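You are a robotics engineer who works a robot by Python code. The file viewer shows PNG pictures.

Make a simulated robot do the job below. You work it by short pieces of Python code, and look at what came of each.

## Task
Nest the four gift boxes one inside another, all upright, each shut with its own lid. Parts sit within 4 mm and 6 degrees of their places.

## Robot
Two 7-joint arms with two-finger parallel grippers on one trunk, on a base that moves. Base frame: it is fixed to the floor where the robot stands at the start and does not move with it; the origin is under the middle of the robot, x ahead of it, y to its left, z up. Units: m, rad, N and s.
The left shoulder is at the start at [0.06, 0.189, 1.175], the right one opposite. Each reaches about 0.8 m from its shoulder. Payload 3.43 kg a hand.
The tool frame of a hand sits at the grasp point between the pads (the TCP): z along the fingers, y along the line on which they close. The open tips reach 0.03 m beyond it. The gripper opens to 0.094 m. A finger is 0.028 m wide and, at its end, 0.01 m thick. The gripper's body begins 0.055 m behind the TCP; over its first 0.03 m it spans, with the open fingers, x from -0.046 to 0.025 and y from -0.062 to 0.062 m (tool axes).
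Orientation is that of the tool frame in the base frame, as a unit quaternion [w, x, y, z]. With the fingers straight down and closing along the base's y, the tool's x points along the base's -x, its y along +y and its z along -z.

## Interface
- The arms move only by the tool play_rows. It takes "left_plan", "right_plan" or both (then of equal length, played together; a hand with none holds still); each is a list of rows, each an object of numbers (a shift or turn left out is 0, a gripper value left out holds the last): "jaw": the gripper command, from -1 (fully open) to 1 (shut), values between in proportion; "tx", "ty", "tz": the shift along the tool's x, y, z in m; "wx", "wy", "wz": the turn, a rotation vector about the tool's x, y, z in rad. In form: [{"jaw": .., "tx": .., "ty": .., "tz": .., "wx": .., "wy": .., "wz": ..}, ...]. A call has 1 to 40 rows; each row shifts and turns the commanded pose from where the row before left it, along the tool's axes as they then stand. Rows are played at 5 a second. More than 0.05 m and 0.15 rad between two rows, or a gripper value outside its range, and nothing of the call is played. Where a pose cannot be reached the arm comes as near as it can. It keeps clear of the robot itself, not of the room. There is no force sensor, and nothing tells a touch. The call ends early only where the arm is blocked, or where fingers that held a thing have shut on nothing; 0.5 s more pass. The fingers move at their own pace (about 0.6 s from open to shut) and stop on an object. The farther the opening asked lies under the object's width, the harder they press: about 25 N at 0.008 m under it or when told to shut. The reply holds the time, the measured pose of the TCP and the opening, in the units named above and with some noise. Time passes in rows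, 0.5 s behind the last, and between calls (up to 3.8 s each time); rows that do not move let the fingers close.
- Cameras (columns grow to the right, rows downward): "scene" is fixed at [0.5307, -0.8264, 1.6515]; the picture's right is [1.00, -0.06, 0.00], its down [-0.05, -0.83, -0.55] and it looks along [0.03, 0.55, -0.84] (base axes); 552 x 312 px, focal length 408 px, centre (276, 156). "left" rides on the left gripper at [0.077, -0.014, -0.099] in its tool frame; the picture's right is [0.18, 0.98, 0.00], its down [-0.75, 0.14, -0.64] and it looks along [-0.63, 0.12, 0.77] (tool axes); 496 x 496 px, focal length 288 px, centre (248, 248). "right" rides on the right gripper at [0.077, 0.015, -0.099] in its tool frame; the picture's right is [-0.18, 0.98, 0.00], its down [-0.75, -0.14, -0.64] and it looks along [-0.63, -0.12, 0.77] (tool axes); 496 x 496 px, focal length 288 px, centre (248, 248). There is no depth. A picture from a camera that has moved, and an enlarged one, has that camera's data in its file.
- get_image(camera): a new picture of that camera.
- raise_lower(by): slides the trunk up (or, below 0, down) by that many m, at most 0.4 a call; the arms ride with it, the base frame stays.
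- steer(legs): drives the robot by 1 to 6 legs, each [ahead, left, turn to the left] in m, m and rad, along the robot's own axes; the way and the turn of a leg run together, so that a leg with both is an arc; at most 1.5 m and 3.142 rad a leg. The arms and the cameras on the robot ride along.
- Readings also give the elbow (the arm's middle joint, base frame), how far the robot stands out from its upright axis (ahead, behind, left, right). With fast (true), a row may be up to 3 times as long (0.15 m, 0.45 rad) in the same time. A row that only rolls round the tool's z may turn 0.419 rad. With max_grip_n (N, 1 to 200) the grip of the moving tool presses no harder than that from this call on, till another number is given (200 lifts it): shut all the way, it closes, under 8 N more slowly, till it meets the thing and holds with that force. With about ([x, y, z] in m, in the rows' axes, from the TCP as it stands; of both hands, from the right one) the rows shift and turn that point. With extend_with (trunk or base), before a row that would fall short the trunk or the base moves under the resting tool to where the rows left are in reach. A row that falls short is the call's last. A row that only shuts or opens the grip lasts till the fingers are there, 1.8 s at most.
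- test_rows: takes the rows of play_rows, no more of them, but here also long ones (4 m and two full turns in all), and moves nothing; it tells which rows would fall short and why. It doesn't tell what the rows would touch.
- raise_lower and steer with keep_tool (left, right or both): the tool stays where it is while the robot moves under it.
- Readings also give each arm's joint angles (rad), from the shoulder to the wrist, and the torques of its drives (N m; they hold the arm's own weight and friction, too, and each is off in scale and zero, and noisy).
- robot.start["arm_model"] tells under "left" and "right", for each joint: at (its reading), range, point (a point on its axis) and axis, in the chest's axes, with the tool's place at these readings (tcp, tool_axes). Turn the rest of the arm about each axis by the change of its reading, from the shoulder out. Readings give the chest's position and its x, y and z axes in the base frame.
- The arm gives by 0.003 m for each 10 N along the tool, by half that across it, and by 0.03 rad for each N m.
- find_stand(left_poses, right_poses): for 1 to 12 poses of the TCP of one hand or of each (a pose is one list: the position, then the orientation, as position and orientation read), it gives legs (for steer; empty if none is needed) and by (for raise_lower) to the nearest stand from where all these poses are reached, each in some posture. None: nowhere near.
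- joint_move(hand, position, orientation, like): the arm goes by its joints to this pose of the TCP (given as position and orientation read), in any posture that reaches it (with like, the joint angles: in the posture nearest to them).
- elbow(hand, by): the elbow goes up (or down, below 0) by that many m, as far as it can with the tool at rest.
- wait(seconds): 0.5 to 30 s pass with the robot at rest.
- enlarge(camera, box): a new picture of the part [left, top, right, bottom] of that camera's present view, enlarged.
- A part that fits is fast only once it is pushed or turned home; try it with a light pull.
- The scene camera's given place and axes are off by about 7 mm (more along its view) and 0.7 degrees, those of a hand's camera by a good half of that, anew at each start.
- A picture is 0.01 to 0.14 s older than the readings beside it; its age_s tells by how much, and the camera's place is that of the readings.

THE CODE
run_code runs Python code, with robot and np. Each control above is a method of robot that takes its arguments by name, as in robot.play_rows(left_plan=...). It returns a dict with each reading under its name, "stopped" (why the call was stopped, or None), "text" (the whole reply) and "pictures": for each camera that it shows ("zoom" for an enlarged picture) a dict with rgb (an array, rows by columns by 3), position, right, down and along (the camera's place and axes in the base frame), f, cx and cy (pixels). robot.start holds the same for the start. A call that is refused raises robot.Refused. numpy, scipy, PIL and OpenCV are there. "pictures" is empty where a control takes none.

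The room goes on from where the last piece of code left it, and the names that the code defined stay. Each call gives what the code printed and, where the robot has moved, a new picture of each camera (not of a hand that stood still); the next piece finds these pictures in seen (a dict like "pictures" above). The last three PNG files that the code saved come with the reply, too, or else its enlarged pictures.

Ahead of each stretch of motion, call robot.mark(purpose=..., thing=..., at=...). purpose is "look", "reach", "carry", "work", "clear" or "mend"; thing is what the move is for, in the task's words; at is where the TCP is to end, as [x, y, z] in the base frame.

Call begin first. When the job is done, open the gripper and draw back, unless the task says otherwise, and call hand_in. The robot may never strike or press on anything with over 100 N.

Request:
begin()

```text
The code runs in /workdir/runs/start0.
time: 0.0
left_position: [0.4131, -0.0166, 1.1018]
left_orientation: [-0.001, 0.0, 1.0, 0.001]
left_grip_width: 0.0942
left_joint angles: [-0.524, 0.417, 0.084, 1.721, 0.0, 0.92, 0.524]
left_joint torques: [-0.35, -11.56, -8.34, -4.04, 0.09, 0.06, -0.14]
left_elbow: [0.2099, 0.1043, 1.446]
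right_position: [0.2994, -0.3725, 1.145]
right_orientation: [-0.001, 0.0, 1.0, 0.001]
right_grip_width: 0.0939
right_joint angles: [0.654, 0.002, 0.173, 2.035, 0.0, 0.932, -0.654]
right_joint torques: [0.24, -6.91, -6.75, -4.18, -0.05, -0.02, -0.09]
right_elbow: [0.1099, -0.2271, 1.4873]
trunk travel left (down, up): [-0.747, 0.243]
robot x, y, heading: [-0.0024, 0.0018, -0.004]
stands out: [0.466, 0.23, 0.277, 0.434]
chest position: [0.0021, -0.0003, 1.1744]
chest axes: [[1.0, 0.0, -0.001], [0.0, 1.0, 0.001], [0.001, -0.001, 1.0]]
at 0 s; pictures: scene, right, left
```

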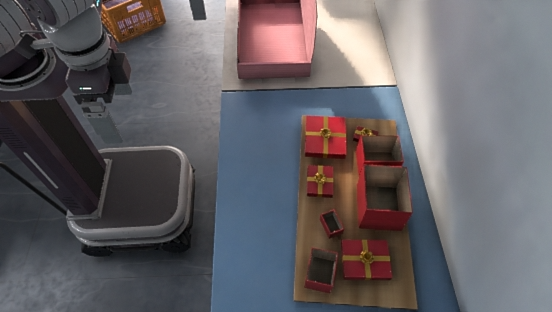

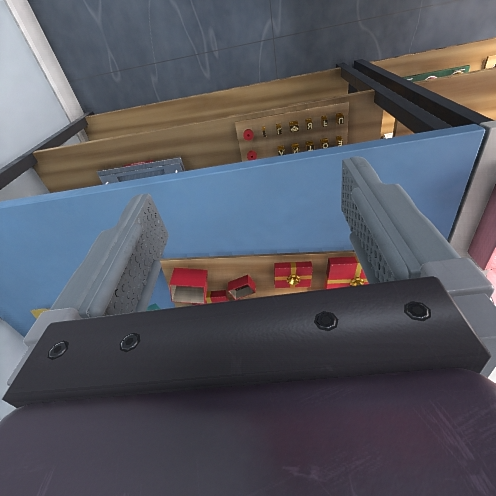

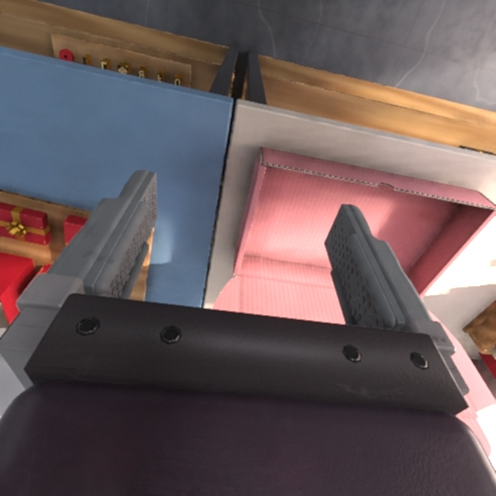

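```python
import numpy as np, cv2, json
from PIL import Image
s=robot.start
print(s.keys())
print(s['text'])
print(json.dumps(s['arm_model'],default=str))
for k,v in s['pictures'].items():
    print(k,{a:b for a,b in v.items() if a!='rgb'})
z=robot.enlarge(camera='scene',box=[280,100,430,312])
print({a:b for a,b in z['pictures']['zoom'].items() if a!='rgb'}, z['pictures']['zoom']['rgb'].shape)
z1=robot.enlarge(camera='scene',box=[295,105,415,200])
z2=robot.enlarge(camera='scene',box=[295,200,415,295])
```

```text
dict_keys(['stopped', 'text', 'time', 'left_position', 'left_orientation', 'left_grip_width', 'left_joint angles', 'left_joint torques', 'left_elbow', 'right_position', 'right_orientation', 'right_grip_width', 'right_joint angles', 'right_joint torques', 'right_elbow', 'trunk travel left (down, up)', 'robot x, y, heading', 'stands out', 'chest position', 'chest axes', 'pictures', 'arm_model'])
time: 0.0
left_position: [0.4131, -0.0166, 1.1018]
left_orientation: [-0.001, 0.0, 1.0, 0.001]
left_grip_width: 0.0942
left_joint angles: [-0.524, 0.417, 0.084, 1.721, 0.0, 0.92, 0.524]
left_joint torques: [-0.35, -11.56, -8.34, -4.04, 0.09, 0.06, -0.14]
left_elbow: [0.2099, 0.1043, 1.446]
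right_position: [0.2994, -0.3725, 1.145]
right_orientation: [-0.001, 0.0, 1.0, 0.001]
right_grip_width: 0.0939
right_joint angles: [0.654, 0.002, 0.173, 2.035, 0.0, 0.932, -0.654]
right_joint torques: [0.24, -6.91, -6.75, -4.18, -0.05, -0.02, -0.09]
right_elbow: [0.1099, -0.2271, 1.4873]
trunk travel left (down, up): [-0.747, 0.243]
robot x, y, heading: [-0.0024, 0.0018, -0.004]
stands out: [0.466, 0.23, 0.277, 0.434]
chest position: [0.0021, -0.0003, 1.1744]
chest axes: [[1.0, 0.0, -0.001], [0.0, 1.0, 0.001], [0.001, -0.001, 1.0]]
{"left": {"at": [-0.5243, 0.41731, 0.08412, 1.72002, 0.0, 0.92031, 0.5243], "range": [[-2.25147, 2.25147], [-0.31416, 2.70526], [-0.45379, 1.65806], [0.03491, 2.56563], [-2.86234, 2.86234], [-2.00713, 0.95993], [-3.00197, 3.00197]], "point": [[0.0589, 0.1899, -0.0997], [0.0588, 0.19, 0.0003], [0.1144, 0.1579, 0.1455], [0.2066, 0.1046, 0.2682], [0.2844, 0.0596, 0.2435], [0.4113, -0.0138, 0.1323], [0.4113, -0.0139, 0.0623]], "axis": [[-0.001, 0.001, 1.0], [0.5006, 0.8657, -0.0003], [0.5006, 0.8657, -0.0003], [0.5006, 0.8657, -0.0003], [-0.6894, 0.3989, 0.6046], [0.5006, 0.8657, -0.0003], [-0.0009, 0.0009, 1.0]], "slides": [false, false, false, false, false, false, false], "tcp": [0.4114, -0.014, -0.0727], "tool_axes": [[-1.0, 0.0001, -0.0009], [0.0001, 1.0, -0.0009], [0.0009, -0.0009, -1.0]]}, "right": {"at": [0.65397, 0.00192, 0.17226, 2.03488, -0.00017, 0.9327, -0.65397], "range": [[-2.25147, 2.25147], [-0.31416, 2.70526], [-0.45379, 1.65806], [0.03491, 2.56563], [-2.86234, 2.86234], [-2.00713, 0.95993], [-3.00197, 3.00197]], "point": [[0.0589, -0.1878, -0.0994], [0.0588, -0.1877, 0.0006], [0.0589, -0.1877, 0.1594], [0.1077, -0.2251, 0.3098], [0.1793, -0.28, 0.2863], [0.2966, -0.3699, 0.1769], [0.2967, -0.37, 0.1069]], "axis": [[0.001, -0.001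, -1.0], [0.6084, 0.7937, -0.0002], [0.6084, 0.7937, -0.0002], [0.6084, 0.7937, -0.0002], [0.6381, -0.4892, -0.5945], [0.6083, 0.7937, -0.0003], [0.0009, -0.001, -1.0]], "slides": [false, false, false, false, false, false, false], "tcp": [0.2968, -0.3702, -0.0281], "tool_axes": [[-1.0, 0.0, -0.0009], [0.0, 1.0, -0.001], [0.0009, -0.001, -1.0]]}}
scene {'position': array([ 0.5307, -0.8264,  1.6515]), 'right': array([ 0.9984, -0.0562,  0.    ]), 'down': array([-0.0469, -0.8345, -0.549 ]), 'along': array([ 0.0308,  0.5482, -0.8358]), 'f': 407.5, 'cx': 276.0, 'cy': 156.0, 'age_s': 0.096}
right {'position': array([ 0.2227, -0.3589,  1.2436]), 'right': array([1.841e-01, 9.829e-01, 8.000e-04]), 'down': array([ 0.7546, -0.1418,  0.6407]), 'along': array([ 0.6299, -0.1174, -0.7678]), 'f': 288.4, 'cx': 248.0, 'cy': 248.0, 'age_s': 0.114}
left {'position': array([ 0.3359, -0.0319,  1.2017]), 'right': array([-1.839e-01,  9.829e-01,  8.000e-04]), 'down': array([0.7548, 0.1406, 0.6407]), 'along': array([ 0.6297,  0.1184, -0.7678]), 'f': 288.4, 'cx': 248.0, 'cy': 248.0, 'age_s': 0.106}
{'position': array([ 0.5307, -0.8264,  1.6515]), 'right': array([ 0.9984, -0.0562,  0.    ]), 'down': array([-0.0469, -0.8345, -0.549 ]), 'along': array([ 0.0308,  0.5482, -0.8358]), 'f': 599.8, 'cx': 159.7, 'cy': 82.4, 'age_s': 0.096} (312, 552, 3)
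at 0 s; pictures: 002_zoom.png, 003_zoom.png, 004_zoom.png
```

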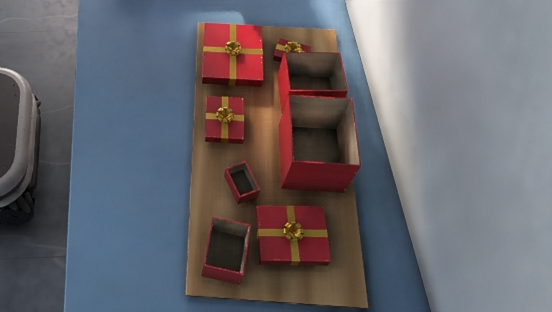

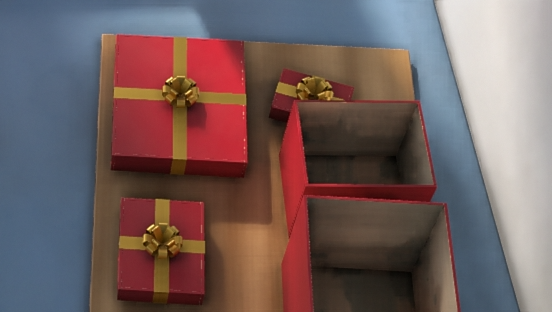

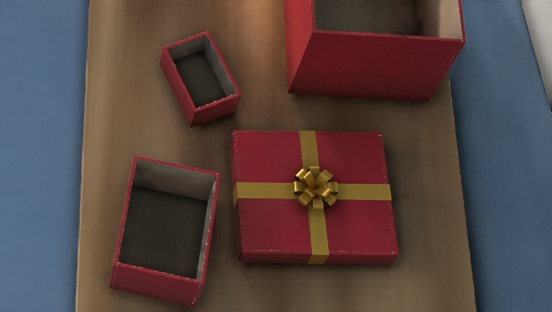

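```python
import os,pickle
print(os.listdir('.'))
PICS={}
def zoom(cam,box,name):
    z=robot.enlarge(camera=cam,box=box)['pictures']['zoom']
    PICS[name]=z
    return z
def save(p,name,scale=1):
    im=Image.fromarray(p['rgb'])
    if scale!=1: im=im.resize((int(im.width*scale),int(im.height*scale)),Image.LANCZOS)
    im.save(name+'.png')
def ray(p,u,v):
    d=p['along']+p['right']*(u-p['cx'])/p['f']+p['down']*(v-p['cy'])/p['f']
    return np.array(p['position']),d/np.linalg.norm(d)
def onz(p,u,v,z):
    o,d=ray(p,u,v); return o+d*(z-o[2])/d[2]
def proj(p,X):
    X=np.array(X)-p['position']
    w=X@p['along']
    return np.stack([p['cx']+p['f']*(X@p['right'])/w,p['cy']+p['f']*(X@p['down'])/w],-1)
def tri(rs):
    A=np.zeros((3,3));b=np.zeros(3)
    for o,d in rs:
        M=np.eye(3)-np.outer(d,d);A+=M;b+=M@o
    X=np.linalg.solve(A,b)
    return X,[np.linalg.norm(np.cross(X-o,d)) for o,d in rs]
a=zoom('right',[155,230,275,330],'r0a')
b=zoom('right',[260,225,380,325],'r0b')
c=zoom('left',[0,180,150,330],'l0a')
for p in (a,b,c): print({k:v for k,v in p.items() if k!='rgb'},p['rgb'].shape)
```

```text
['now.json', '.link', '.new', '.mark', '.shown', 'printed.txt', 'pics']
{'position': array([ 0.2227, -0.3589,  1.2436]), 'right': array([1.841e-01, 9.829e-01, 8.000e-04]), 'down': array([ 0.7546, -0.1418,  0.6407]), 'along': array([ 0.6299, -0.1174, -0.7678]), 'f': 1192.2, 'cx': 384.4, 'cy': 115.7, 'age_s': 0.114} (496, 496, 3)
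{'position': array([ 0.2227, -0.3589,  1.2436]), 'right': array([1.841e-01, 9.829e-01, 8.000e-04]), 'down': array([ 0.7546, -0.1418,  0.6407]), 'along': array([ 0.6299, -0.1174, -0.7678]), 'f': 1192.2, 'cx': -49.6, 'cy': 136.4, 'age_s': 0.114} (496, 496, 3)
{'position': array([ 0.3359, -0.0319,  1.2017]), 'right': array([-1.839e-01,  9.829e-01,  8.000e-04]), 'down': array([0.7548, 0.1406, 0.6407]), 'along': array([ 0.6297,  0.1184, -0.7678]), 'f': 953.8, 'cx': 820.1, 'cy': 224.9, 'age_s': 0.106} (496, 496, 3)
at 0 s; pictures: 005_zoom.png, 006_zoom.png, 007_zoom.png
```

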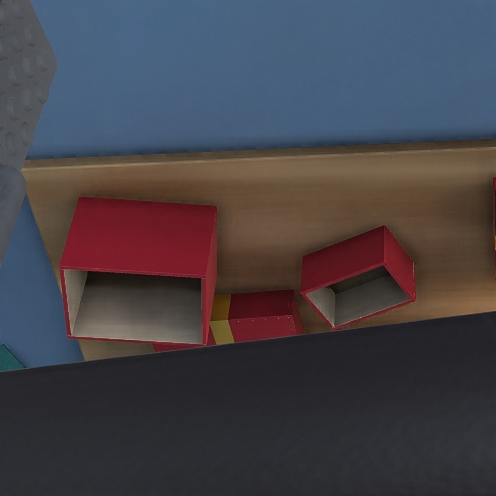

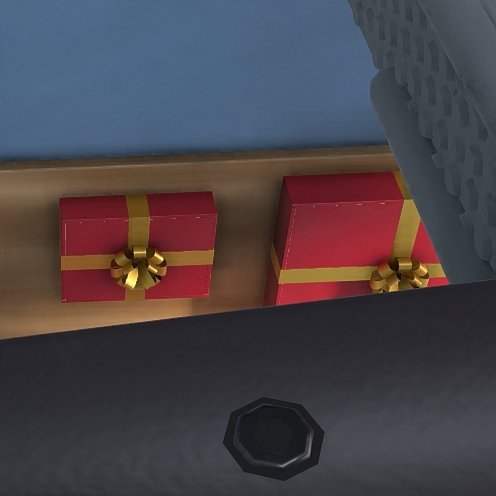

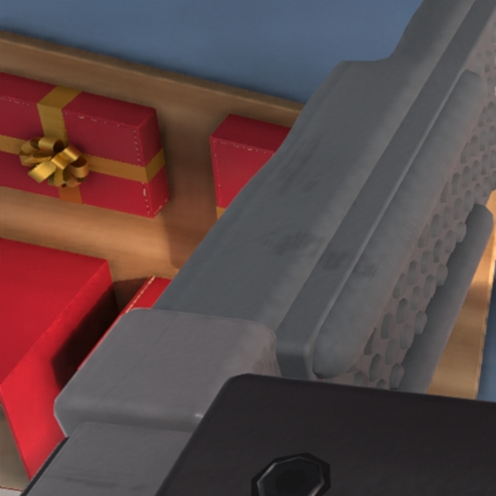

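```python
a=zoom('scene',[292,243,384,295],'s0a')
b=zoom('scene',[290,196,382,248],'s0b')
c=zoom('scene',[290,152,382,204],'s0c')
```

```text
at 0 s; pictures: 008_zoom.png, 009_zoom.png, 010_zoom.png
```

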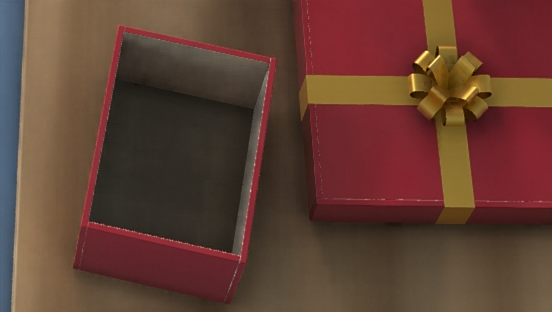

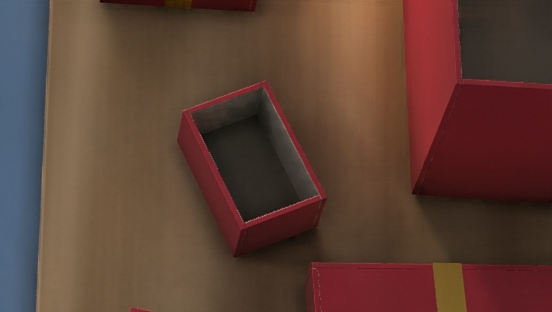

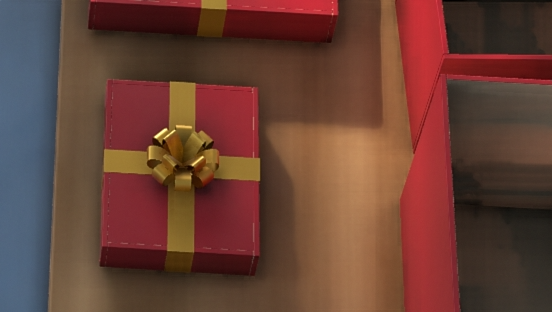

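```python
a=zoom('scene',[295,110,387,162],'s0d')
b=zoom('scene',[335,120,427,172],'s0e')
c=zoom('scene',[320,158,450,232],'s0f')
```

```text
at 0 s; pictures: 011_zoom.png, 012_zoom.png, 013_zoom.png
```

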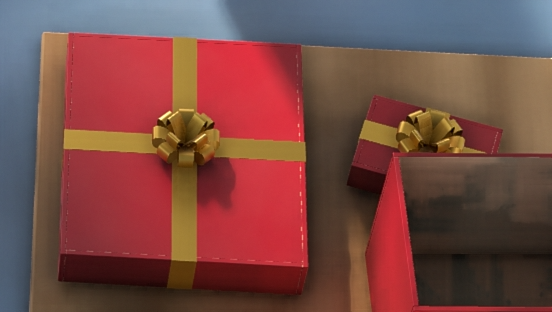

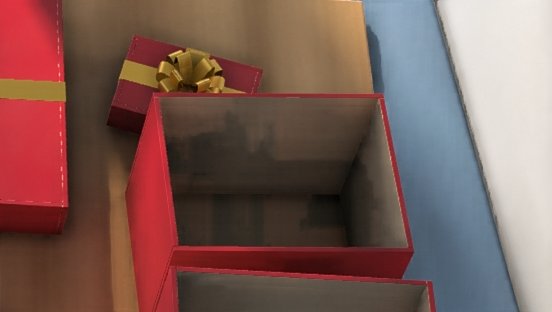

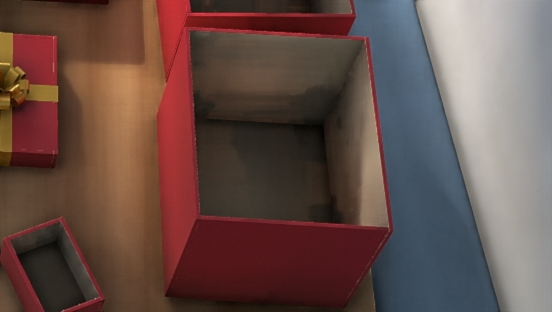

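```python
a=zoom('scene',[330,235,422,287],'s0g')
b=zoom('right',[0,230,170,400],'r0c')
c=zoom('scene',[150,60,480,312],'s0h')
```

```text
at 0 s; pictures: 014_zoom.png, 015_zoom.png, 016_zoom.png
```

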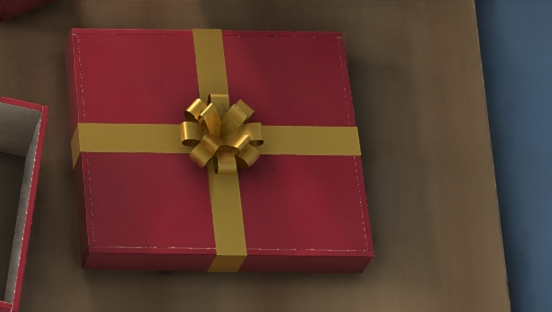

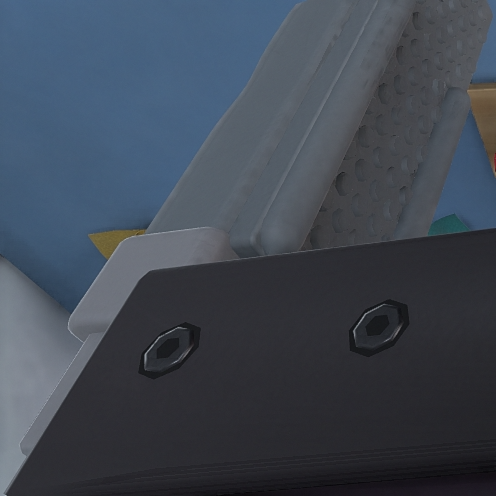

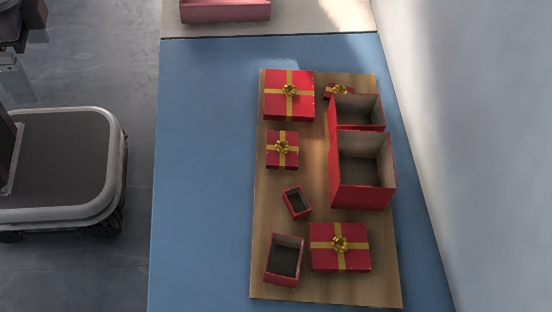

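```python
np.set_printoptions(precision=4,suppress=True,linewidth=150)
P=PICS
def T(*obs):
    return tri([ray(P[n],u,v) for n,u,v in obs])
print('B2')
for a,b in [((119,26),(206,276)),((276,58),(207,345)),((246,260),(67,339)),((82,224),(60,267)),((74,267),(78,197))]:
    print(T(('s0a',*a),('r0a',*b)))
print('B1')
for a,b in [((183,111),(384,262)),((266,80),(415,300)),((326,198),(333,330)),((242,227),(301,290)),((178,140),(385,225)),((235,256),(303,256))]:
    print(T(('s0b',*a),('r0a',*b)))
print('L2')
for a,b in [((107,79),(217,213)),((259,87),(210,296)),((259,256),(61,303)),((103,247),(60,220)),((100,266),(60,198))]:
    print(T(('s0c',*a),('r0b',*b)))
print(T(('s0c',107,79),('l0a',140,125)),T(('r0b',217,213),('l0a',140,125)))
print(T(('s0c',259,87),('l0a',152,218)),T(('r0b',210,296),('l0a',152,218)))
print('L4')
print(T(('s0d',61,254),('r0b',291,203)),T(('s0d',58,280),('r0b',283,176)))
print(T(('s0d',61,254),('l0a',211,136)),T(('s0d',58,280),('l0a',229,114)))
```

```text
B2
(array([ 0.624 , -0.525 ,  0.8506]), [np.float64(0.004601145584773747), np.float64(0.004601145584773621)])
(array([ 0.6759, -0.5391,  0.8493]), [np.float64(0.004103096641592553), np.float64(0.004103096641592511)])
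(array([ 0.6565, -0.6068,  0.8509]), [np.float64(0.003987344687236454), np.float64(0.003987344687236464)])
(array([ 0.605 , -0.5918,  0.8507]), [np.float64(0.004530894812121425), np.float64(0.004530894812121531)])
(array([ 0.6051, -0.5926,  0.8023]), [np.float64(0.004317410832858117), np.float64(0.004317410832858069)])
B1
(array([ 0.6529, -0.4429,  0.8293]), [np.float64(0.00422584889523906), np.float64(0.004225848895239119)])
(array([ 0.6848, -0.4322,  0.8288]), [np.float64(0.003809149533805976), np.float64(0.0038091495338060176)])
(array([ 0.7006, -0.4794,  0.8282]), [np.float64(0.0042336374208321505), np.float64(0.0042336374208320725)])
(array([ 0.6688, -0.489 ,  0.8269]), [np.float64(0.0035625552848535945), np.float64(0.0035625552848535034)])
(array([ 0.6535, -0.4424,  0.8027]), [np.float64(0.0042035225801221295), np.float64(0.004203522580121853)])
(array([ 0.6691, -0.4897,  0.802 ]), [np.float64(0.003990955138318347), np.float64(0.003990955138318444)])
L2
(array([ 0.6382, -0.3077,  0.8204]), [np.float64(0.003929827025201379), np.float64(0.003929827025201282)])
(array([ 0.6989, -0.3138,  0.8188]), [np.float64(0.004048240606487569), np.float64(0.004048240606487828)])
(array([ 0.6888, -0.3905,  0.8199]), [np.float64(0.004010704275471118), np.float64(0.00401070427547131)])
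(array([ 0.6294, -0.3834,  0.8197]), [np.float64(0.0038777076467966095), np.float64(0.0038777076467967474)])
(array([ 0.6296, -0.3826,  0.8034]), [np.float64(0.00434435849963694), np.float64(0.004344358499636959)])
(array([ 0.6418, -0.3068,  0.8185]), [np.float64(0.00604627585773536), np.float64(0.006046275857735641)]) (array([ 0.6461, -0.3045,  0.8187]), [np.float64(0.0018334092871442732), np.float64(0.001833409287144297)])
(array([ 0.7014, -0.3148,  0.8197]), [np.float64(0.005450788908486029), np.float64(0.005450788908486198)]) (array([ 0.7028, -0.311 ,  0.822 ]), [np.float64(0.0022136468584441973), np.float64(0.0022136468584443526)])
L4
(array([ 0.6346, -0.273 ,  0.8242]), [np.float64(0.00370040534683895), np.float64(0.0037004053468389225)]) (array([ 0.6347, -0.2727,  0.8046]), [np.float64(0.0038491148497866215), np.float64(0.0038491148497867243)])
(array([ 0.6384, -0.272 ,  0.823 ]), [np.float64(0.006200885970202529), np.float64(0.006200885970202704)]) (array([ 0.6383, -0.2724,  0.8041]), [np.float64(0.006249728486540723), np.float64(0.00624972848654067)])
at 0 s; pictures: none, as the robot has not moved
```

```python
from scipy.spatial.transform import Rotation as Rot
from scipy.optimize import least_squares
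# corner code: (sx,sy,top)
def corner(o,zb,c):
    x,y,th,a,b,h=o
    R=np.array([[np.cos(th),-np.sin(th)],[np.sin(th),np.cos(th)]])
    xy=np.array([x,y])+R@np.array([c[0]*a/2,c[1]*b/2])
    return np.array([xy[0],xy[1],zb+h*c[2]])
def corr(p,e):
    R=np.stack([p['right'],p['down'],p['along']],1)
    U,_,Vt=np.linalg.svd(R);R=U@Vt
    R2=R@Rot.from_rotvec(e[3:6]).as_matrix()
    q=dict(p);q['position']=p['position']+R@e[:3];q['right'],q['down'],q['along']=R2.T
    return q
OBS=[]
def ob(pic,obj,*l):
    for c,uv in l: OBS.append((pic,obj,c,uv))
ob('s0a','B2',((-1,1,1),(119,26)),((1,1,1),(276,58)),((1,-1,1),(246,260)),((-1,-1,1),(82,224)),((-1,-1,0),(74,267)),((1,-1,0),(229,303)))
ob('r0a','B2',((-1,1,1),(206,276)),((1,1,1),(207,345)),((1,-1,1),(67,339)),((-1,-1,1),(60,267)),((-1,-1,0),(78,197)),((-1,1,0),(217,206)))
ob('s0b','B1',((-1,1,1),(183,111)),((1,1,1),(266,80)),((1,-1,1),(326,198)),((-1,-1,1),(242,227)),((-1,-1,0),(235,256)),((-1,1,0),(178,140)),((1,-1,0),(317,228)))
ob('r0a','B1',((-1,1,1),(384,262)),((1,1,1),(415,300)),((1,-1,1),(333,330)),((-1,-1,1),(301,290)),((-1,-1,0),(303,256)),((-1,1,0),(385,225)),((1,1,0),(415,263)))
ob('s0c','L2',((-1,1,1),(107,79)),((1,1,1),(259,87)),((1,-1,1),(259,256)),((-1,-1,1),(103,247)),((-1,-1,0),(100,266)),((1,-1,0),(255,275)))
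ob('r0b','L2',((-1,1,1),(217,213)),((1,1,1),(210,296)),((1,-1,1),(61,303)),((-1,-1,1),(60,220)),((-1,-1,0),(60,198)),((-1,1,0),(212,191)))
ob('l0a','L2',((-1,1,1),(140,125)),((1,1,1),(152,218)),((-1,1,0),(156,107)),((1,1,0),(168,198)))
ob('s0d','L4',((-1,1,1),(68,33)),((1,1,1),(302,44)),((1,-1,1),(308,266)),((-1,-1,1),(61,254)),((-1,-1,0),(58,280)),((1,-1,0),(302,294)))
ob('r0b','L4',((-1,-1,1),(291,203)),((-1,-1,0),(283,176)))
ob('l0a','L4',((-1,-1,1),(211,136)),((-1,-1,0),(229,114)))
ob('s0g','L3',((-1,1,1),(71,28)),((1,1,1),(343,32)),((1,-1,1),(374,256)),((-1,-1,1),(88,253)),((-1,-1,0),(82,269)),((1,-1,0),(365,273)))
ob('s0e','L1',((-1,1,1),(134,35)),((1,1,1),(263,69)),((-1,-1,1),(111,105)),((-1,-1,0),(107,124)))
ob('s0e','B3',((-1,1,1),(153,93)),((1,1,1),(383,94)),((1,-1,1),(414,251)),((-1,-1,1),(173,250)),((-1,1,0),(126,193)))
ob('s0f','B4',((-1,1,1),(185,27)),((1,1,1),(368,37)),((1,-1,1),(392,230)),((-1,-1,1),(196,218)),((-1,-1,0),(165,295)),((1,-1,0),(345,307)),((-1,1,0),(157,117)))
ob('l0a','B4',((-1,1,0),(108,260)),((-1,1,1),(0,383)))
names=['B1','B2','B3','B4','L1','L2','L3','L4']
init={'B1':[.677,-.46,.3,.034,.049,.027],'B2':[.64,-.565,-.27,.053,.07,.048],'B3':[.8,-.3,0,.09,.07,.07],'B4':[.8,-.42,0,.1,.11,.1],'L1':[.78,-.22,-.3,.055,.04,.016],'L2':[.66,-.35,-.1,.06,.077,.017],'L3':[.75,-.56,0,.1,.08,.017],'L4':[.69,-.22,0,.1,.12,.02]}
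def unpack(x):
    return x[0],{'s':x[1:7],'r':x[7:13],'l':x[13:19]},{n:x[19+6*i:25+6*i] for i,n in enumerate(names)}
def res(x):
    zb,E,O=unpack(x);r=[]
    C={}
    for pic,obj,c,uv in OBS:
        if pic not in C: C[pic]=corr(P[pic],E[pic[0]])
        r+=list((proj(C[pic],corner(O[obj],zb,c))-uv)/1.2)
    r+=list(E['s']/[.005,.005,.008,.008,.008,.008])+list(E['r']/[.003,.003,.004,.005,.005,.005])+list(E['l']/[.003,.003,.004,.005,.005,.005])
    return np.array(r)
x0=np.r_[.802,np.zeros(18),np.concatenate([init[n] for n in names])]
sol=least_squares(res,x0,x_scale=0.01,loss='soft_l1')
zb,E,O=unpack(sol.x)
cov=np.linalg.inv(sol.jac.T@sol.jac);sd=unpack(np.sqrt(np.diag(cov)))
print(zb,sd[0],E)
for n in names: print(n,O[n],np.degrees(O[n][2]).round(1),sd[2][n])
r=res(sol.x);print(np.sqrt(np.mean(r**2)))
for i,o in enumerate(OBS):
    if np.abs(r[2*i:2*i+2]).max()>1.8: print(o,r[2*i:2*i+2])
```

```text
0.8064260581949222 0.005785544809415685 {'s': array([ 0.0081,  0.0012,  0.0069,  0.0084, -0.0015,  0.0053]), 'r': array([-0.0001,  0.0007, -0.0001, -0.0022, -0.001 ,  0.0029]), 'l': array([ 0.0006, -0.0013, -0.0035,  0.0025, -0.0006, -0.0005])}
B1 [ 0.6797 -0.459   0.3078  0.0331  0.0494  0.0255] 17.6 [0.0055 0.0036 0.0075 0.0005 0.0007 0.0006]
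B2 [ 0.6425 -0.5632 -0.2827  0.0532  0.0693  0.048 ] -16.2 [0.0052 0.0043 0.0061 0.0007 0.0009 0.0008]
B3 [ 0.8102 -0.3043 -0.0698  0.0898  0.0731  0.0693] -4.0 [0.0068 0.0032 0.0068 0.0011 0.0009 0.0014]
B4 [ 0.7936 -0.4182 -0.1313  0.0933  0.1095  0.0902] -7.5 [0.0066 0.0035 0.0064 0.0012 0.0014 0.0012]
L1 [ 0.7996 -0.222  -0.4036  0.0557  0.0397  0.0134] -23.1 [0.0068 0.0033 0.0129 0.0009 0.001  0.0012]
L2 [ 0.6678 -0.3471 -0.128   0.0598  0.076   0.0159] -7.3 [0.0054 0.003  0.0059 0.0008 0.0009 0.0004]
L3 [ 0.7405 -0.5419 -0.0752  0.0963  0.0801  0.0173] -4.3 [0.0061 0.0043 0.006  0.0012 0.001  0.0014]
L4 [ 0.6966 -0.2195 -0.127   0.0999  0.1157  0.0196] -7.3 [0.0057 0.003  0.0061 0.0012 0.0014 0.0006]
0.611635775236868
('s0b', 'B1', (1, -1, 0), (317, 228)) [-0.3203 -1.9543]
('r0a', 'B1', (-1, -1, 1), (301, 290)) [-0.3845  2.2949]
('r0b', 'L2', (1, 1, 1), (210, 296)) [-1.8646  0.0715]
('s0f', 'B4', (-1, 1, 0), (157, 117)) [ 0.0667 -2.8523]
at 0 s; pictures: none, as the robot has not moved
```

```python
S0=corr(robot.start['pictures']['scene'],E['s']);R0=corr(robot.start['pictures']['right'],E['r']);L0=corr(robot.start['pictures']['left'],E['l'])
for uv in [(221,91),(212,311),(397,87),(458,311)]: print('table',onz(S0,*uv,0.797))
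for uv in [(0,208),(487,130),(0,322)]: print('table r',onz(R0,*uv,0.797))
for z in (0.2,0.3,0.35):
  print(z,[onz(S0,*uv,z) for uv in [(195,180),(193,215),(150,147),(140,243),(70,225)]])
for uv in [(85,113),(15,0),(340,64),(355,62)]: print('floor',onz(R0,*uv,0.0))
def quat(R):
    q=Rot.from_matrix(R).as_quat();return [q[3],q[0],q[1],q[2]]
def mat(q): return Rot.from_quat([q[1],q[2],q[3],q[0]]).as_matrix()
D0=np.diag([-1.,1,-1])
def down(yaw): return Rot.from_euler('z',yaw).as_matrix()@D0
poses=[]
for n in names:
    o=O[n];poses.append([o[0],o[1],zb+o[5]+0.02]+quat(down(o[2])))
poses.append([O['B4'][0],O['B4'][1],1.02]+quat(down(0)))
poses.append([O['B3'][0],O['B3'][1],1.02]+quat(down(1.5)))
print(robot.find_stand(right_poses=[list(map(float,p)) for p in poses])['text'])
a=zoom('scene',[0,90,260,290],'s0i')
b=zoom('right',[0,0,250,250],'r0d')
c=zoom('scene',[0,0,230,130],'s0j')
```

```text
table [ 0.4284 -0.0289  0.797 ]
table [ 0.4195 -0.6214  0.797 ]
table [ 0.9237 -0.0453  0.797 ]
table [ 0.909  -0.6511  0.797 ]
table r [ 0.4141 -0.8513  0.797 ]
table r [ 0.4312 -0.0308  0.797 ]
table r [ 0.7151 -1.1008  0.797 ]
0.2 [array([0.2514, 0.0436, 0.2   ]), array([ 0.2516, -0.1144,  0.2   ]), array([0.048 , 0.2223, 0.2   ]), array([ 0.0598, -0.2176,  0.2   ]), array([-0.2181, -0.1276,  0.2   ])]
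0.3 [array([ 0.2713, -0.0164,  0.3   ]), array([ 0.2715, -0.1636,  0.3   ]), array([0.082 , 0.1499, 0.3   ]), array([ 0.093 , -0.2596,  0.3   ]), array([-0.1657, -0.1758,  0.3   ])]
0.35 [array([ 0.2813, -0.0465,  0.35  ]), array([ 0.2815, -0.1881,  0.35  ]), array([0.099 , 0.1137, 0.35  ]), array([ 0.1095, -0.2806,  0.35  ]), array([-0.1395, -0.1999,  0.35  ])]
floor [ 0.425  -1.0653  0.    ]
floor [ 0.0657 -1.1018 -0.    ]
floor [ 0.4461 -0.0555  0.    ]
floor [ 0.45   -0.0017  0.    ]
legs: [[0.15, -0.375, 0.0], [0.0, 0.0, 1.571]]
by: 0.0
at 0 s; pictures: scene, 018_zoom.png, 019_zoom.png, 020_zoom.png
```

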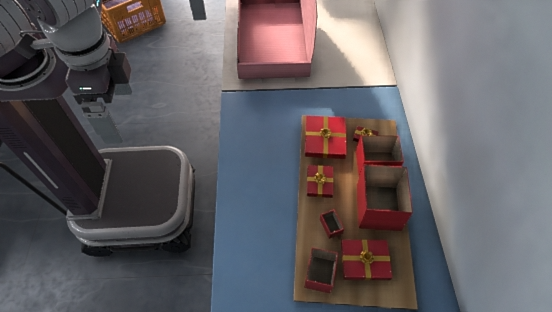

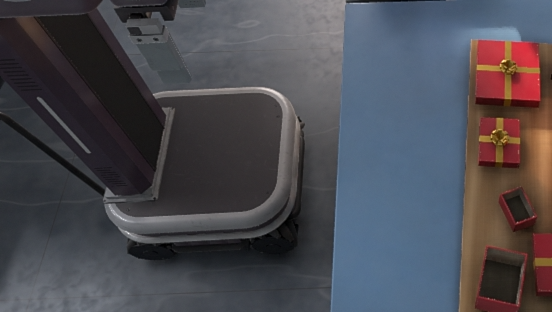

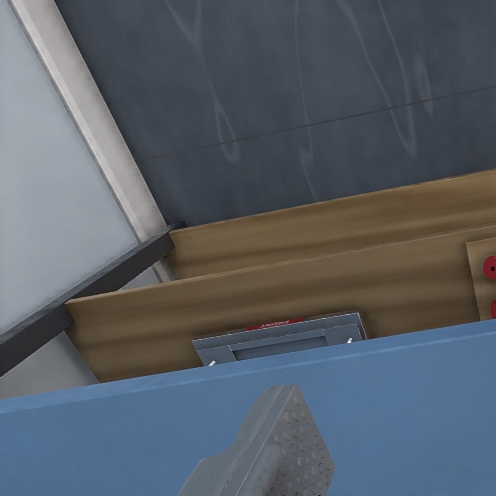

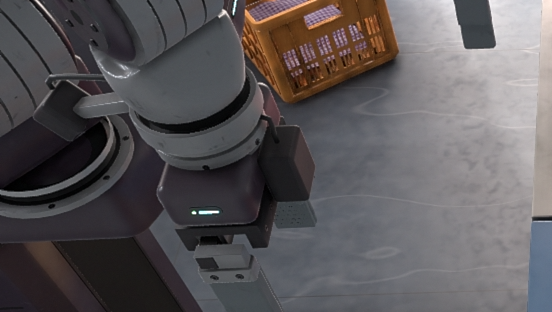

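```python
a=zoom('right',[20,180,190,350],'r0e')
b=zoom('right',[325,145,495,315],'r0f')
c=zoom('scene',[55,90,147,150],'s0k')
```

```text
at 0 s; pictures: 022_zoom.png, 023_zoom.png, 024_zoom.png
```

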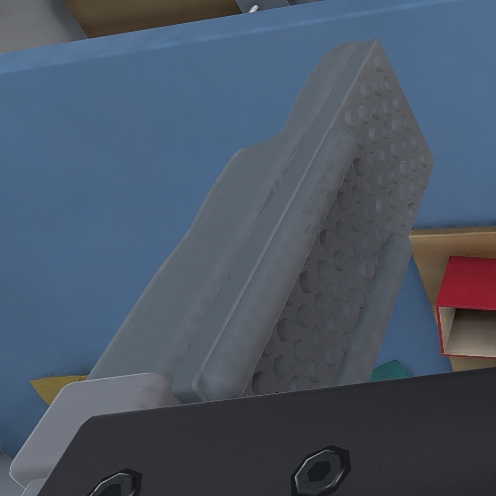

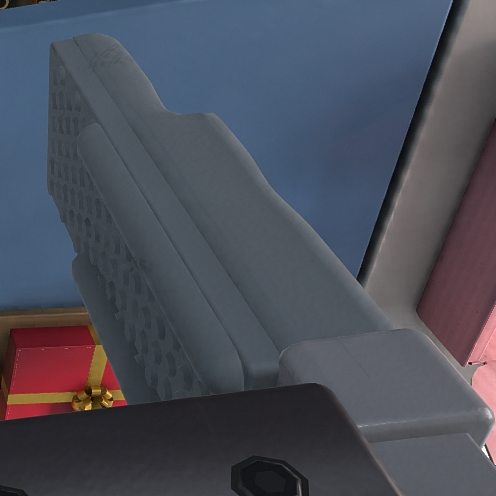

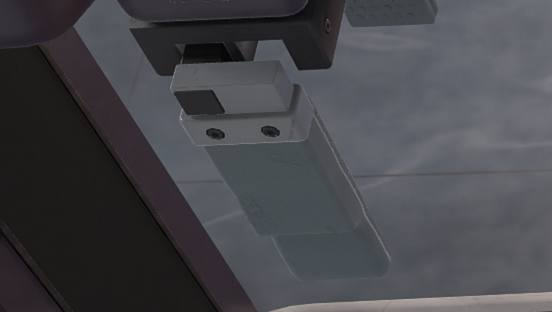

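```python
a=zoom('scene',[160,0,240,45],'s0l')
b=zoom('scene',[0,130,140,240],'s0m')
print(onz(S0,130,40,0),onz(S0,0,165,0),onz(S0,68,212,0),onz(S0,0,311,0),onz(S0,200,311,0))
```

```text
[-0.2282  1.1673  0.    ] [-0.7281  0.3058  0.    ] [-0.3457  0.0329 -0.    ] [-0.5149 -0.3809  0.    ] [ 0.2607 -0.428   0.    ]
at 0 s; pictures: 025_zoom.png, 026_zoom.png
```

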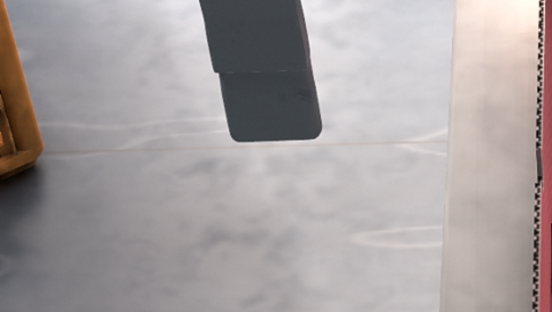

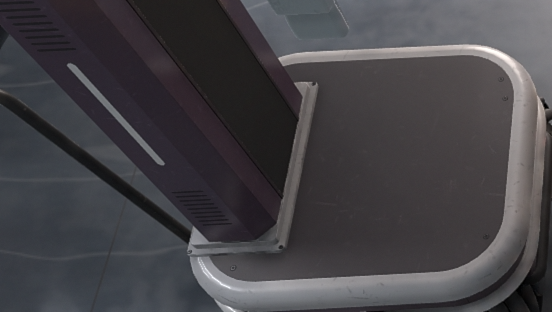

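```python
st=robot.start
Rr=mat(st['right_orientation']);pr=np.array(st['right_position'])
def totool(p,u,v,x):
    o,d=ray(p,u,v);o=Rr.T@(o-pr);d=Rr.T@d
    return (o+d*(x-o[0])/d[0])*1000
for uv in [(52,43),(75,36),(97,33),(112,38),(132,56),(150,85),(168,112),(212,113),(245,148),(275,192),(335,258),(392,330),(280,385),(245,392)]:
    print(uv,totool(P['r0f'],*uv,0.014).round(1))
print([totool(P['r0f'],*uv,-0.014).round(1) for uv in [(48,190),(76,255)]])
for uv in [(377,40),(345,42),(325,58),(300,100),(282,133),(240,151),(187,238),(88,378)]:
    print(uv,totool(P['r0e'],*uv,0.014).round(1))
print([totool(P['r0e'],*uv,-0.014).round(1) for uv in [(433,160),(410,235)]])
AM=st['arm_model']['right']
def fk(q):
    R=np.eye(3);t=np.zeros(3)
    for i in range(7):
        a=np.array(AM['axis'][i]);a=a/np.linalg.norm(a);p=np.array(AM['point'][i])
        Ri=Rot.from_rotvec(a*(q[i]-AM['at'][i])).as_matrix()
        t=t+R@(p-Ri@p);R=R@Ri
    return R@np.array(AM['tcp'])+t,R@np.array(AM['tool_axes']).T
lo,hi=np.array(AM['range']).T
def ik(p,R,q0,cp,cR):
    def f(q):
        a,B=fk(q);return np.r_[cp+cR@a-p,0.3*Rot.from_matrix(R.T@cR@B).as_rotvec(),1e-4*(q-q0)]
    s=least_squares(f,np.clip(q0,lo+1e-3,hi-1e-3),bounds=(lo,hi));return s.x,np.linalg.norm(s.fun[:6])
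cR=Rot.from_euler('z',np.pi/2).as_matrix()
for n in names:
    for z in (0.84,1.04):
        q,e=ik(np.array([O[n][0],O[n][1],z]),down(0),np.array([1.57,.4,.3,1.5,0,.9,0]),np.array([.155,-.45,1.175]),cR)
        print(n,z,q.round(2),round(e,4))
```

```text
(52, 43) [14.  47.5 32.9]
(75, 36) [14.  51.4 33.9]
(97, 33) [14.  54.8 33.6]
(112, 38) [14.  56.4 31. ]
(132, 56) [14.  57.2 23.8]
(150, 85) [14.  56.7 14.1]
(168, 112) [14.  56.4  6. ]
(212, 113) [14.  61.3  3.9]
(245, 148) [14.  61.7 -5.5]
(275, 192) [ 14.   61.  -15.4]
(335, 258) [ 14.   61.4 -28.2]
(392, 330) [ 14.   61.1 -39.4]
(280, 385) [ 14.   48.9 -44.4]
(245, 392) [ 14.   45.7 -44.7]
[array([-14. ,  47.3,  32.2]), array([-14. ,  47. ,  12.5])]
(377, 40) [ 14.  -49.5  32.3]
(345, 42) [ 14.  -55.9  33.7]
(325, 58) [ 14.  -58.1  28.9]
(300, 100) [ 14.  -58.   15.7]
(282, 133) [ 14.  -57.6   6.5]
(240, 151) [ 14.  -63.3   3.3]
(187, 238) [ 14.  -62.7 -16.1]
(88, 378) [ 14.  -63.9 -39. ]
[array([-14. , -50.1,  33.9]), array([-14. , -49.4,  11.9])]
B1 0.84 [ 1.77  0.55  0.89  1.46 -0.01  0.25 -0.19] 0.0
B1 1.04 [ 1.77  0.14  0.53  1.8  -0.    0.67 -0.2 ] 0.0
B2 0.84 [ 2.09  0.61  0.76  1.55 -0.01  0.22 -0.51] 0.0
B2 1.04 [ 2.09  0.24  0.37  1.89 -0.    0.64 -0.52] 0.0
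B3 0.84 [ 1.39  1.06  0.29  1.23 -0.    0.57  0.18] 0.0
B3 1.04 [ 1.39  0.61  0.29  1.3  -0.    0.94  0.18] 0.0
B4 0.84 [ 1.63  0.99  0.34  1.33 -0.    0.49 -0.06] 0.0
B4 1.04 [ 1.63  0.53  0.31  1.43 -0.    0.87 -0.06] 0.0
L1 0.84 [ 1.22  1.09  0.28  1.16 -0.    0.61  0.36] 0.0
L1 1.04 [ 1.22  0.69  0.19  1.3  -0.    0.96  0.36] 0.0
L2 0.84 [ 1.44  0.51  0.92  1.51 -0.    0.2   0.14] 0.0
L2 1.04 [ 1.44  0.08  0.57  1.84 -0.    0.65  0.14] 0.0
L3 0.84 [ 1.93  0.87  0.48  1.37 -0.    0.42 -0.36] 0.0
L3 1.04 [ 1.93  0.44  0.36  1.53 -0.    0.81 -0.36] 0.0
L4 0.84 [ 1.12  0.78  0.56  1.47 -0.    0.32  0.45] 0.0
L4 1.04 [ 1.12  0.33  0.41  1.65 -0.    0.75  0.45] 0.0
at 0 s; pictures: none, as the robot has not moved
```

```python
Si=corr(P['s0i'],E['s'])
print([onz(Si,275,253,z) for z in (0.02,0.06)],[onz(Si,150,259,z) for z in (0.02,0.06)])
LOG=[]
def keep(r):
    LOG.append(r);return r
robot.mark(purpose='reach',thing='second-largest gift box',at=[0.81,-0.304,0.885])
dx,dy=0.145,-0.45
th=np.pi/2
a_=(dx+dy)*th/2;l_=(dy-dx)*th/2
r=keep(robot.steer(legs=[[a_,l_,th]]))
print(r['text'])
```

```text
[array([ 0.1555, -0.1917,  0.02  ]), array([ 0.1649, -0.2073,  0.06  ])] [array([-0.1739, -0.188 ,  0.02  ]), array([-0.1563, -0.2037,  0.06  ])]
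time: 5.3
left_position: [0.3708, 0.0125, 1.1016]
left_orientation: [-0.001, -0.14, 0.99, 0.001]
left_grip_width: 0.0942
left_joint angles: [-0.524, 0.419, 0.084, 1.717, 0.0, 0.923, 0.524]
left_joint torques: [-0.27, -11.62, -8.13, -3.96, 0.09, 0.07, -0.14]
left_elbow: [0.1391, 0.0697, 1.4428]
right_position: [0.3599, -0.3621, 1.1456]
right_orientation: [-0.001, -0.14, 0.99, 0.001]
right_grip_width: 0.0939
right_joint angles: [0.654, 0.003, 0.173, 2.033, 0.0, 0.934, -0.654]
right_joint torques: [0.1, -6.76, -6.74, -4.38, -0.08, 0.02, -0.05]
right_elbow: [0.1366, -0.2749, 1.4845]
trunk travel left (down, up): [-0.747, 0.243]
robot x, y, heading: [-0.0296, -0.0906, 0.282]
stands out: [0.467, 0.261, 0.277, 0.435]
chest position: [-0.0294, -0.089, 1.1749]
chest axes: [[0.9608, 0.2772, -0.001], [-0.2772, 0.9608, 0.001], [0.0013, -0.0007, 1.0]]
stopped in leg 1: the robot was blocked (the scanner: something stands in the base's way); the commanded pose is now the measured one
at 5 s; pictures: scene, right, left
```

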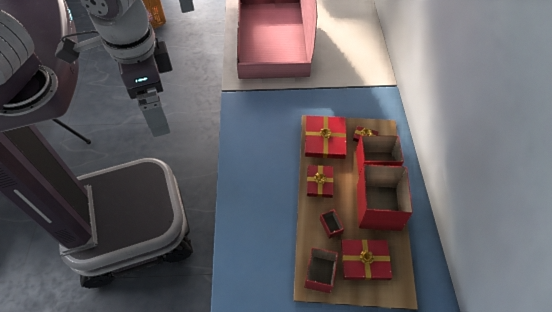

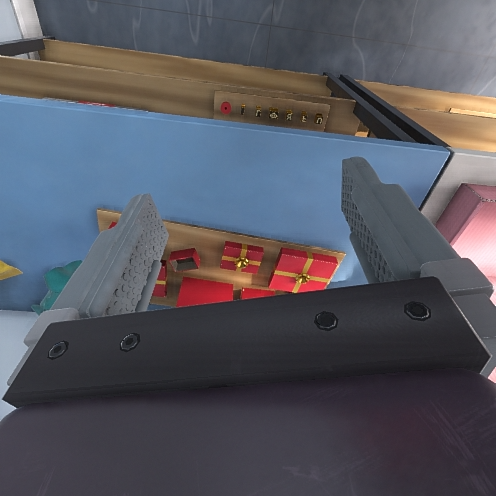

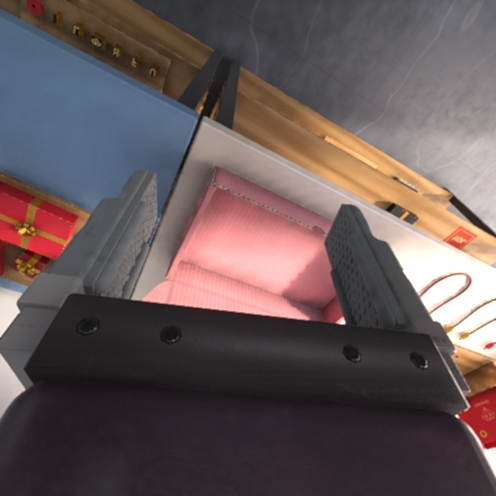

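```python
a=zoom('scene',[0,90,160,200],'s1a')
b=zoom('scene',[0,170,220,312],'s1b')
c=zoom('scene',[0,140,100,230],'s1c')
print(onz(S0,90,141,0),onz(S0,70,213,0),onz(S0,70,213,0.05),onz(S0,70,213,0.1))
```

```text
[-0.3234  0.4228  0.    ] [-0.3357  0.0274  0.    ] [-0.3091  0.0015  0.05  ] [-0.2825 -0.0243  0.1   ]
at 5 s; pictures: 029_zoom.png, 030_zoom.png, 031_zoom.png
```

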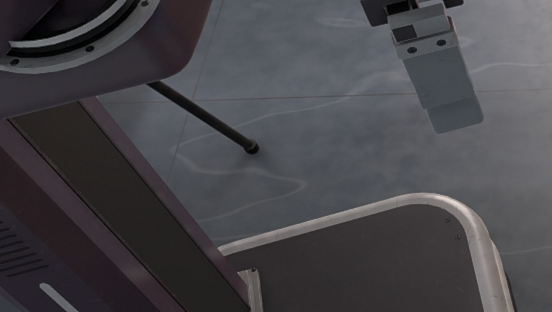

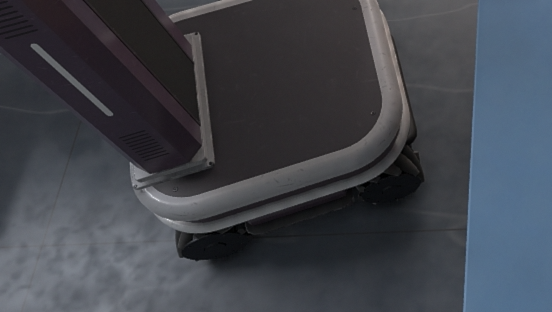

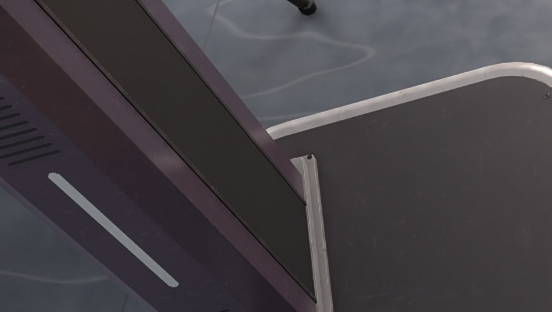

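```python
a=zoom('right',[155,225,275,315],'r1a')
b=zoom('right',[235,225,355,315],'r1b')
c=zoom('left',[0,180,110,300],'l1a')
def leg(p0,p1):
    d=np.array(p1[:2])-p0[:2];dt=p1[2]-p0[2]
    ang=-(p0[2]+dt/2);k=1 if abs(dt)<1e-6 else np.sin(dt/2)/(dt/2)
    v=np.array([[np.cos(ang),-np.sin(ang)],[np.sin(ang),np.cos(ang)]])@d/k
    return [float(v[0]),float(v[1]),float(dt)]
p0=np.array([-0.031,-0.089,0.281]);p1=np.array([0.065,-0.21,0.281]);p2=np.array([0.145,-0.45,np.pi/2])
legs=[leg(p0,p1),leg(p1,p2)];print(legs)
robot.mark(purpose='reach',thing='second-largest gift box',at=[0.81,-0.304,0.885])
r=keep(robot.steer(legs=legs))
print(r['text'])
```

```text
[[0.05867944136393961, -0.14287660116763687, 0.0], [-0.15417603694687923, -0.22336485588827928, 1.2897963267948964]]
time: 10.2
left_position: [0.1657, -0.0354, 1.1018]
left_orientation: [-0.001, -0.706, 0.709, 0.0]
left_grip_width: 0.0942
left_joint angles: [-0.524, 0.419, 0.084, 1.717, 0.0, 0.923, 0.525]
left_joint torques: [-0.3, -11.47, -8.34, -3.99, 0.09, 0.09, -0.15]
left_elbow: [0.0458, -0.2442, 1.4441]
right_position: [0.521, -0.1514, 1.1449]
right_orientation: [0.0, -0.706, 0.708, -0.001]
right_grip_width: 0.0939
right_joint angles: [0.654, 0.003, 0.173, 2.033, 0.0, 0.934, -0.654]
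right_joint torques: [0.28, -6.78, -6.91, -4.2, -0.05, 0.02, -0.11]
right_elbow: [0.3734, -0.3403, 1.4836]
trunk travel left (down, up): [-0.747, 0.243]
robot x, y, heading: [0.1484, -0.4502, 1.565]
stands out: [0.467, 0.261, 0.277, 0.435]
chest position: [0.149, -0.447, 1.1756]
chest axes: [[0.004, 1.0, -0.0011], [-1.0, 0.004, 0.0012], [0.0012, 0.0011, 1.0]]
at 10 s; pictures: scene, right, left, 032_zoom.png, 033_zoom.png, 034_zoom.png
```

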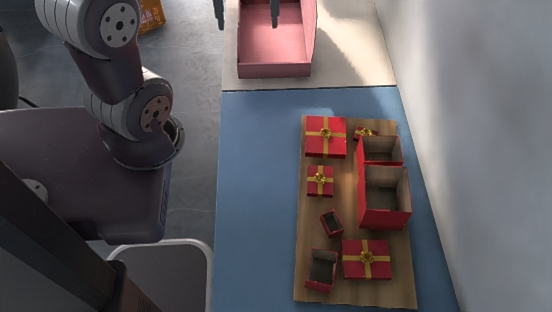

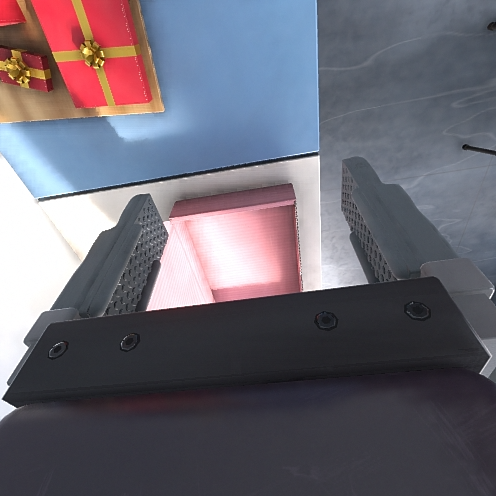

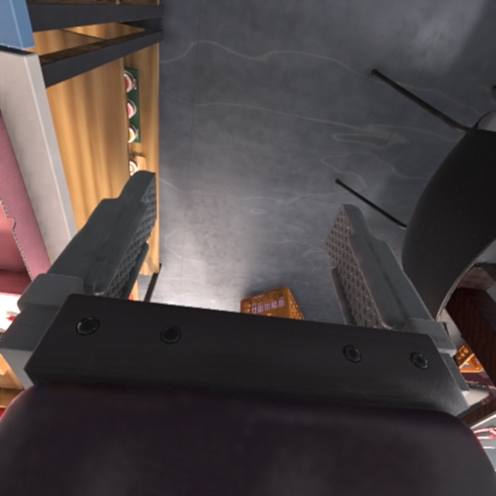

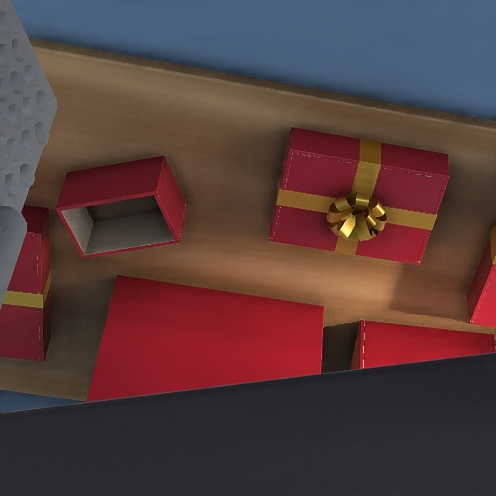

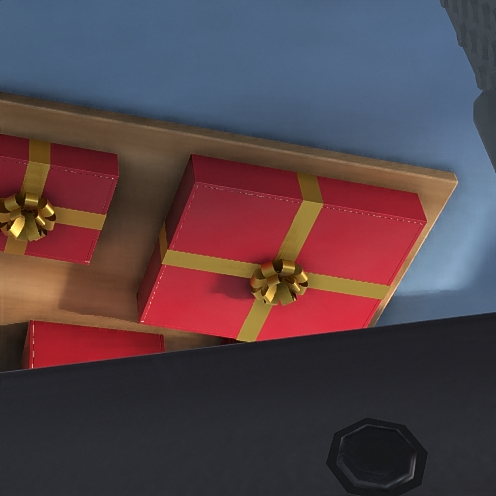

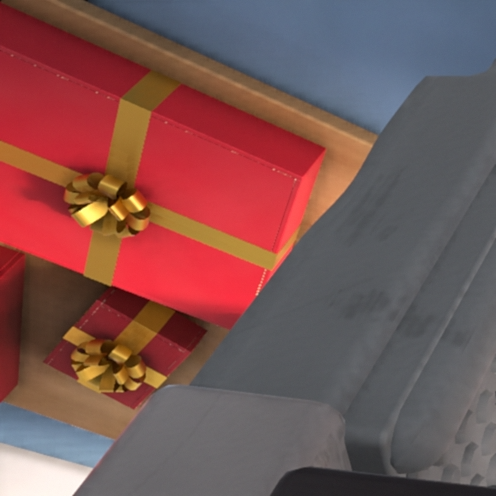

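```python
L2_=corr(seen['left'],E['l'])
print(onz(L2_,373,72,0.01),onz(L2_,337,180,0.01), proj(S0,onz(L2_,373,72,0.01)))
print({k:v for k,v in seen['right'].items() if k!='rgb'})
print({k:v for k,v in r['pictures']['right'].items() if k!='rgb'})
a=zoom('right',[25,0,170,125],'r2a')
b=zoom('right',[0,10,85,100],'r2b')
c=zoom('scene',[200,0,292,52],'s2a')
g=robot.get_image(camera='right');print(g.keys(),g['text'])
```

```text
[-0.2936 -0.0256  0.01  ] [-0.3235  0.3953  0.01  ] [ 76.1155 222.4675]
{'position': array([ 0.5057, -0.2295,  1.2447]), 'right': array([-0.982 ,  0.1887,  0.0014]), 'down': array([0.1458, 0.7539, 0.6406]), 'along': array([ 0.1197,  0.6293, -0.7679]), 'f': 288.4, 'cx': 248.0, 'cy': 248.0, 'age_s': 0.117}
Traceback (most recent call last):
  File "code15", line 5, in <module>
    print({k:v for k,v in r['pictures']['right'].items() if k!='rgb'})
                          ~~~~~~~~~~~~~^^^^^^^^^
KeyError: 'right'
at 10 s; pictures: none, as the robot has not moved
```

```python
a=zoom('right',[25,0,170,125],'r2a')
b=zoom('right',[0,10,85,100],'r2b')
c=zoom('scene',[200,0,292,52],'s2a')
g=robot.get_image(camera='right');print(g.keys(),g['text'])
print({k:v for k,v in g['pictures']['right'].items() if k!='rgb'})
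print({k:v for k,v in a.items() if k!='rgb'})
```

```text
dict_keys(['stopped', 'text', 'taken', 'pictures']) taken
{'position': array([ 0.5057, -0.2295,  1.2447]), 'right': array([-0.982 ,  0.1887,  0.0014]), 'down': array([0.1458, 0.7539, 0.6406]), 'along': array([ 0.1197,  0.6293, -0.7679]), 'f': 288.4, 'cx': 248.0, 'cy': 248.0, 'age_s': 0.117}
{'position': array([ 0.5057, -0.2295,  1.2447]), 'right': array([-0.982 ,  0.1887,  0.0014]), 'down': array([0.1458, 0.7539, 0.6406]), 'along': array([ 0.1197,  0.6293, -0.7679]), 'f': 986.7, 'cx': 762.8, 'cy': 848.3, 'age_s': 0.117}
at 10 s; pictures: 037_zoom.png, 038_zoom.png, 039_zoom.png
```

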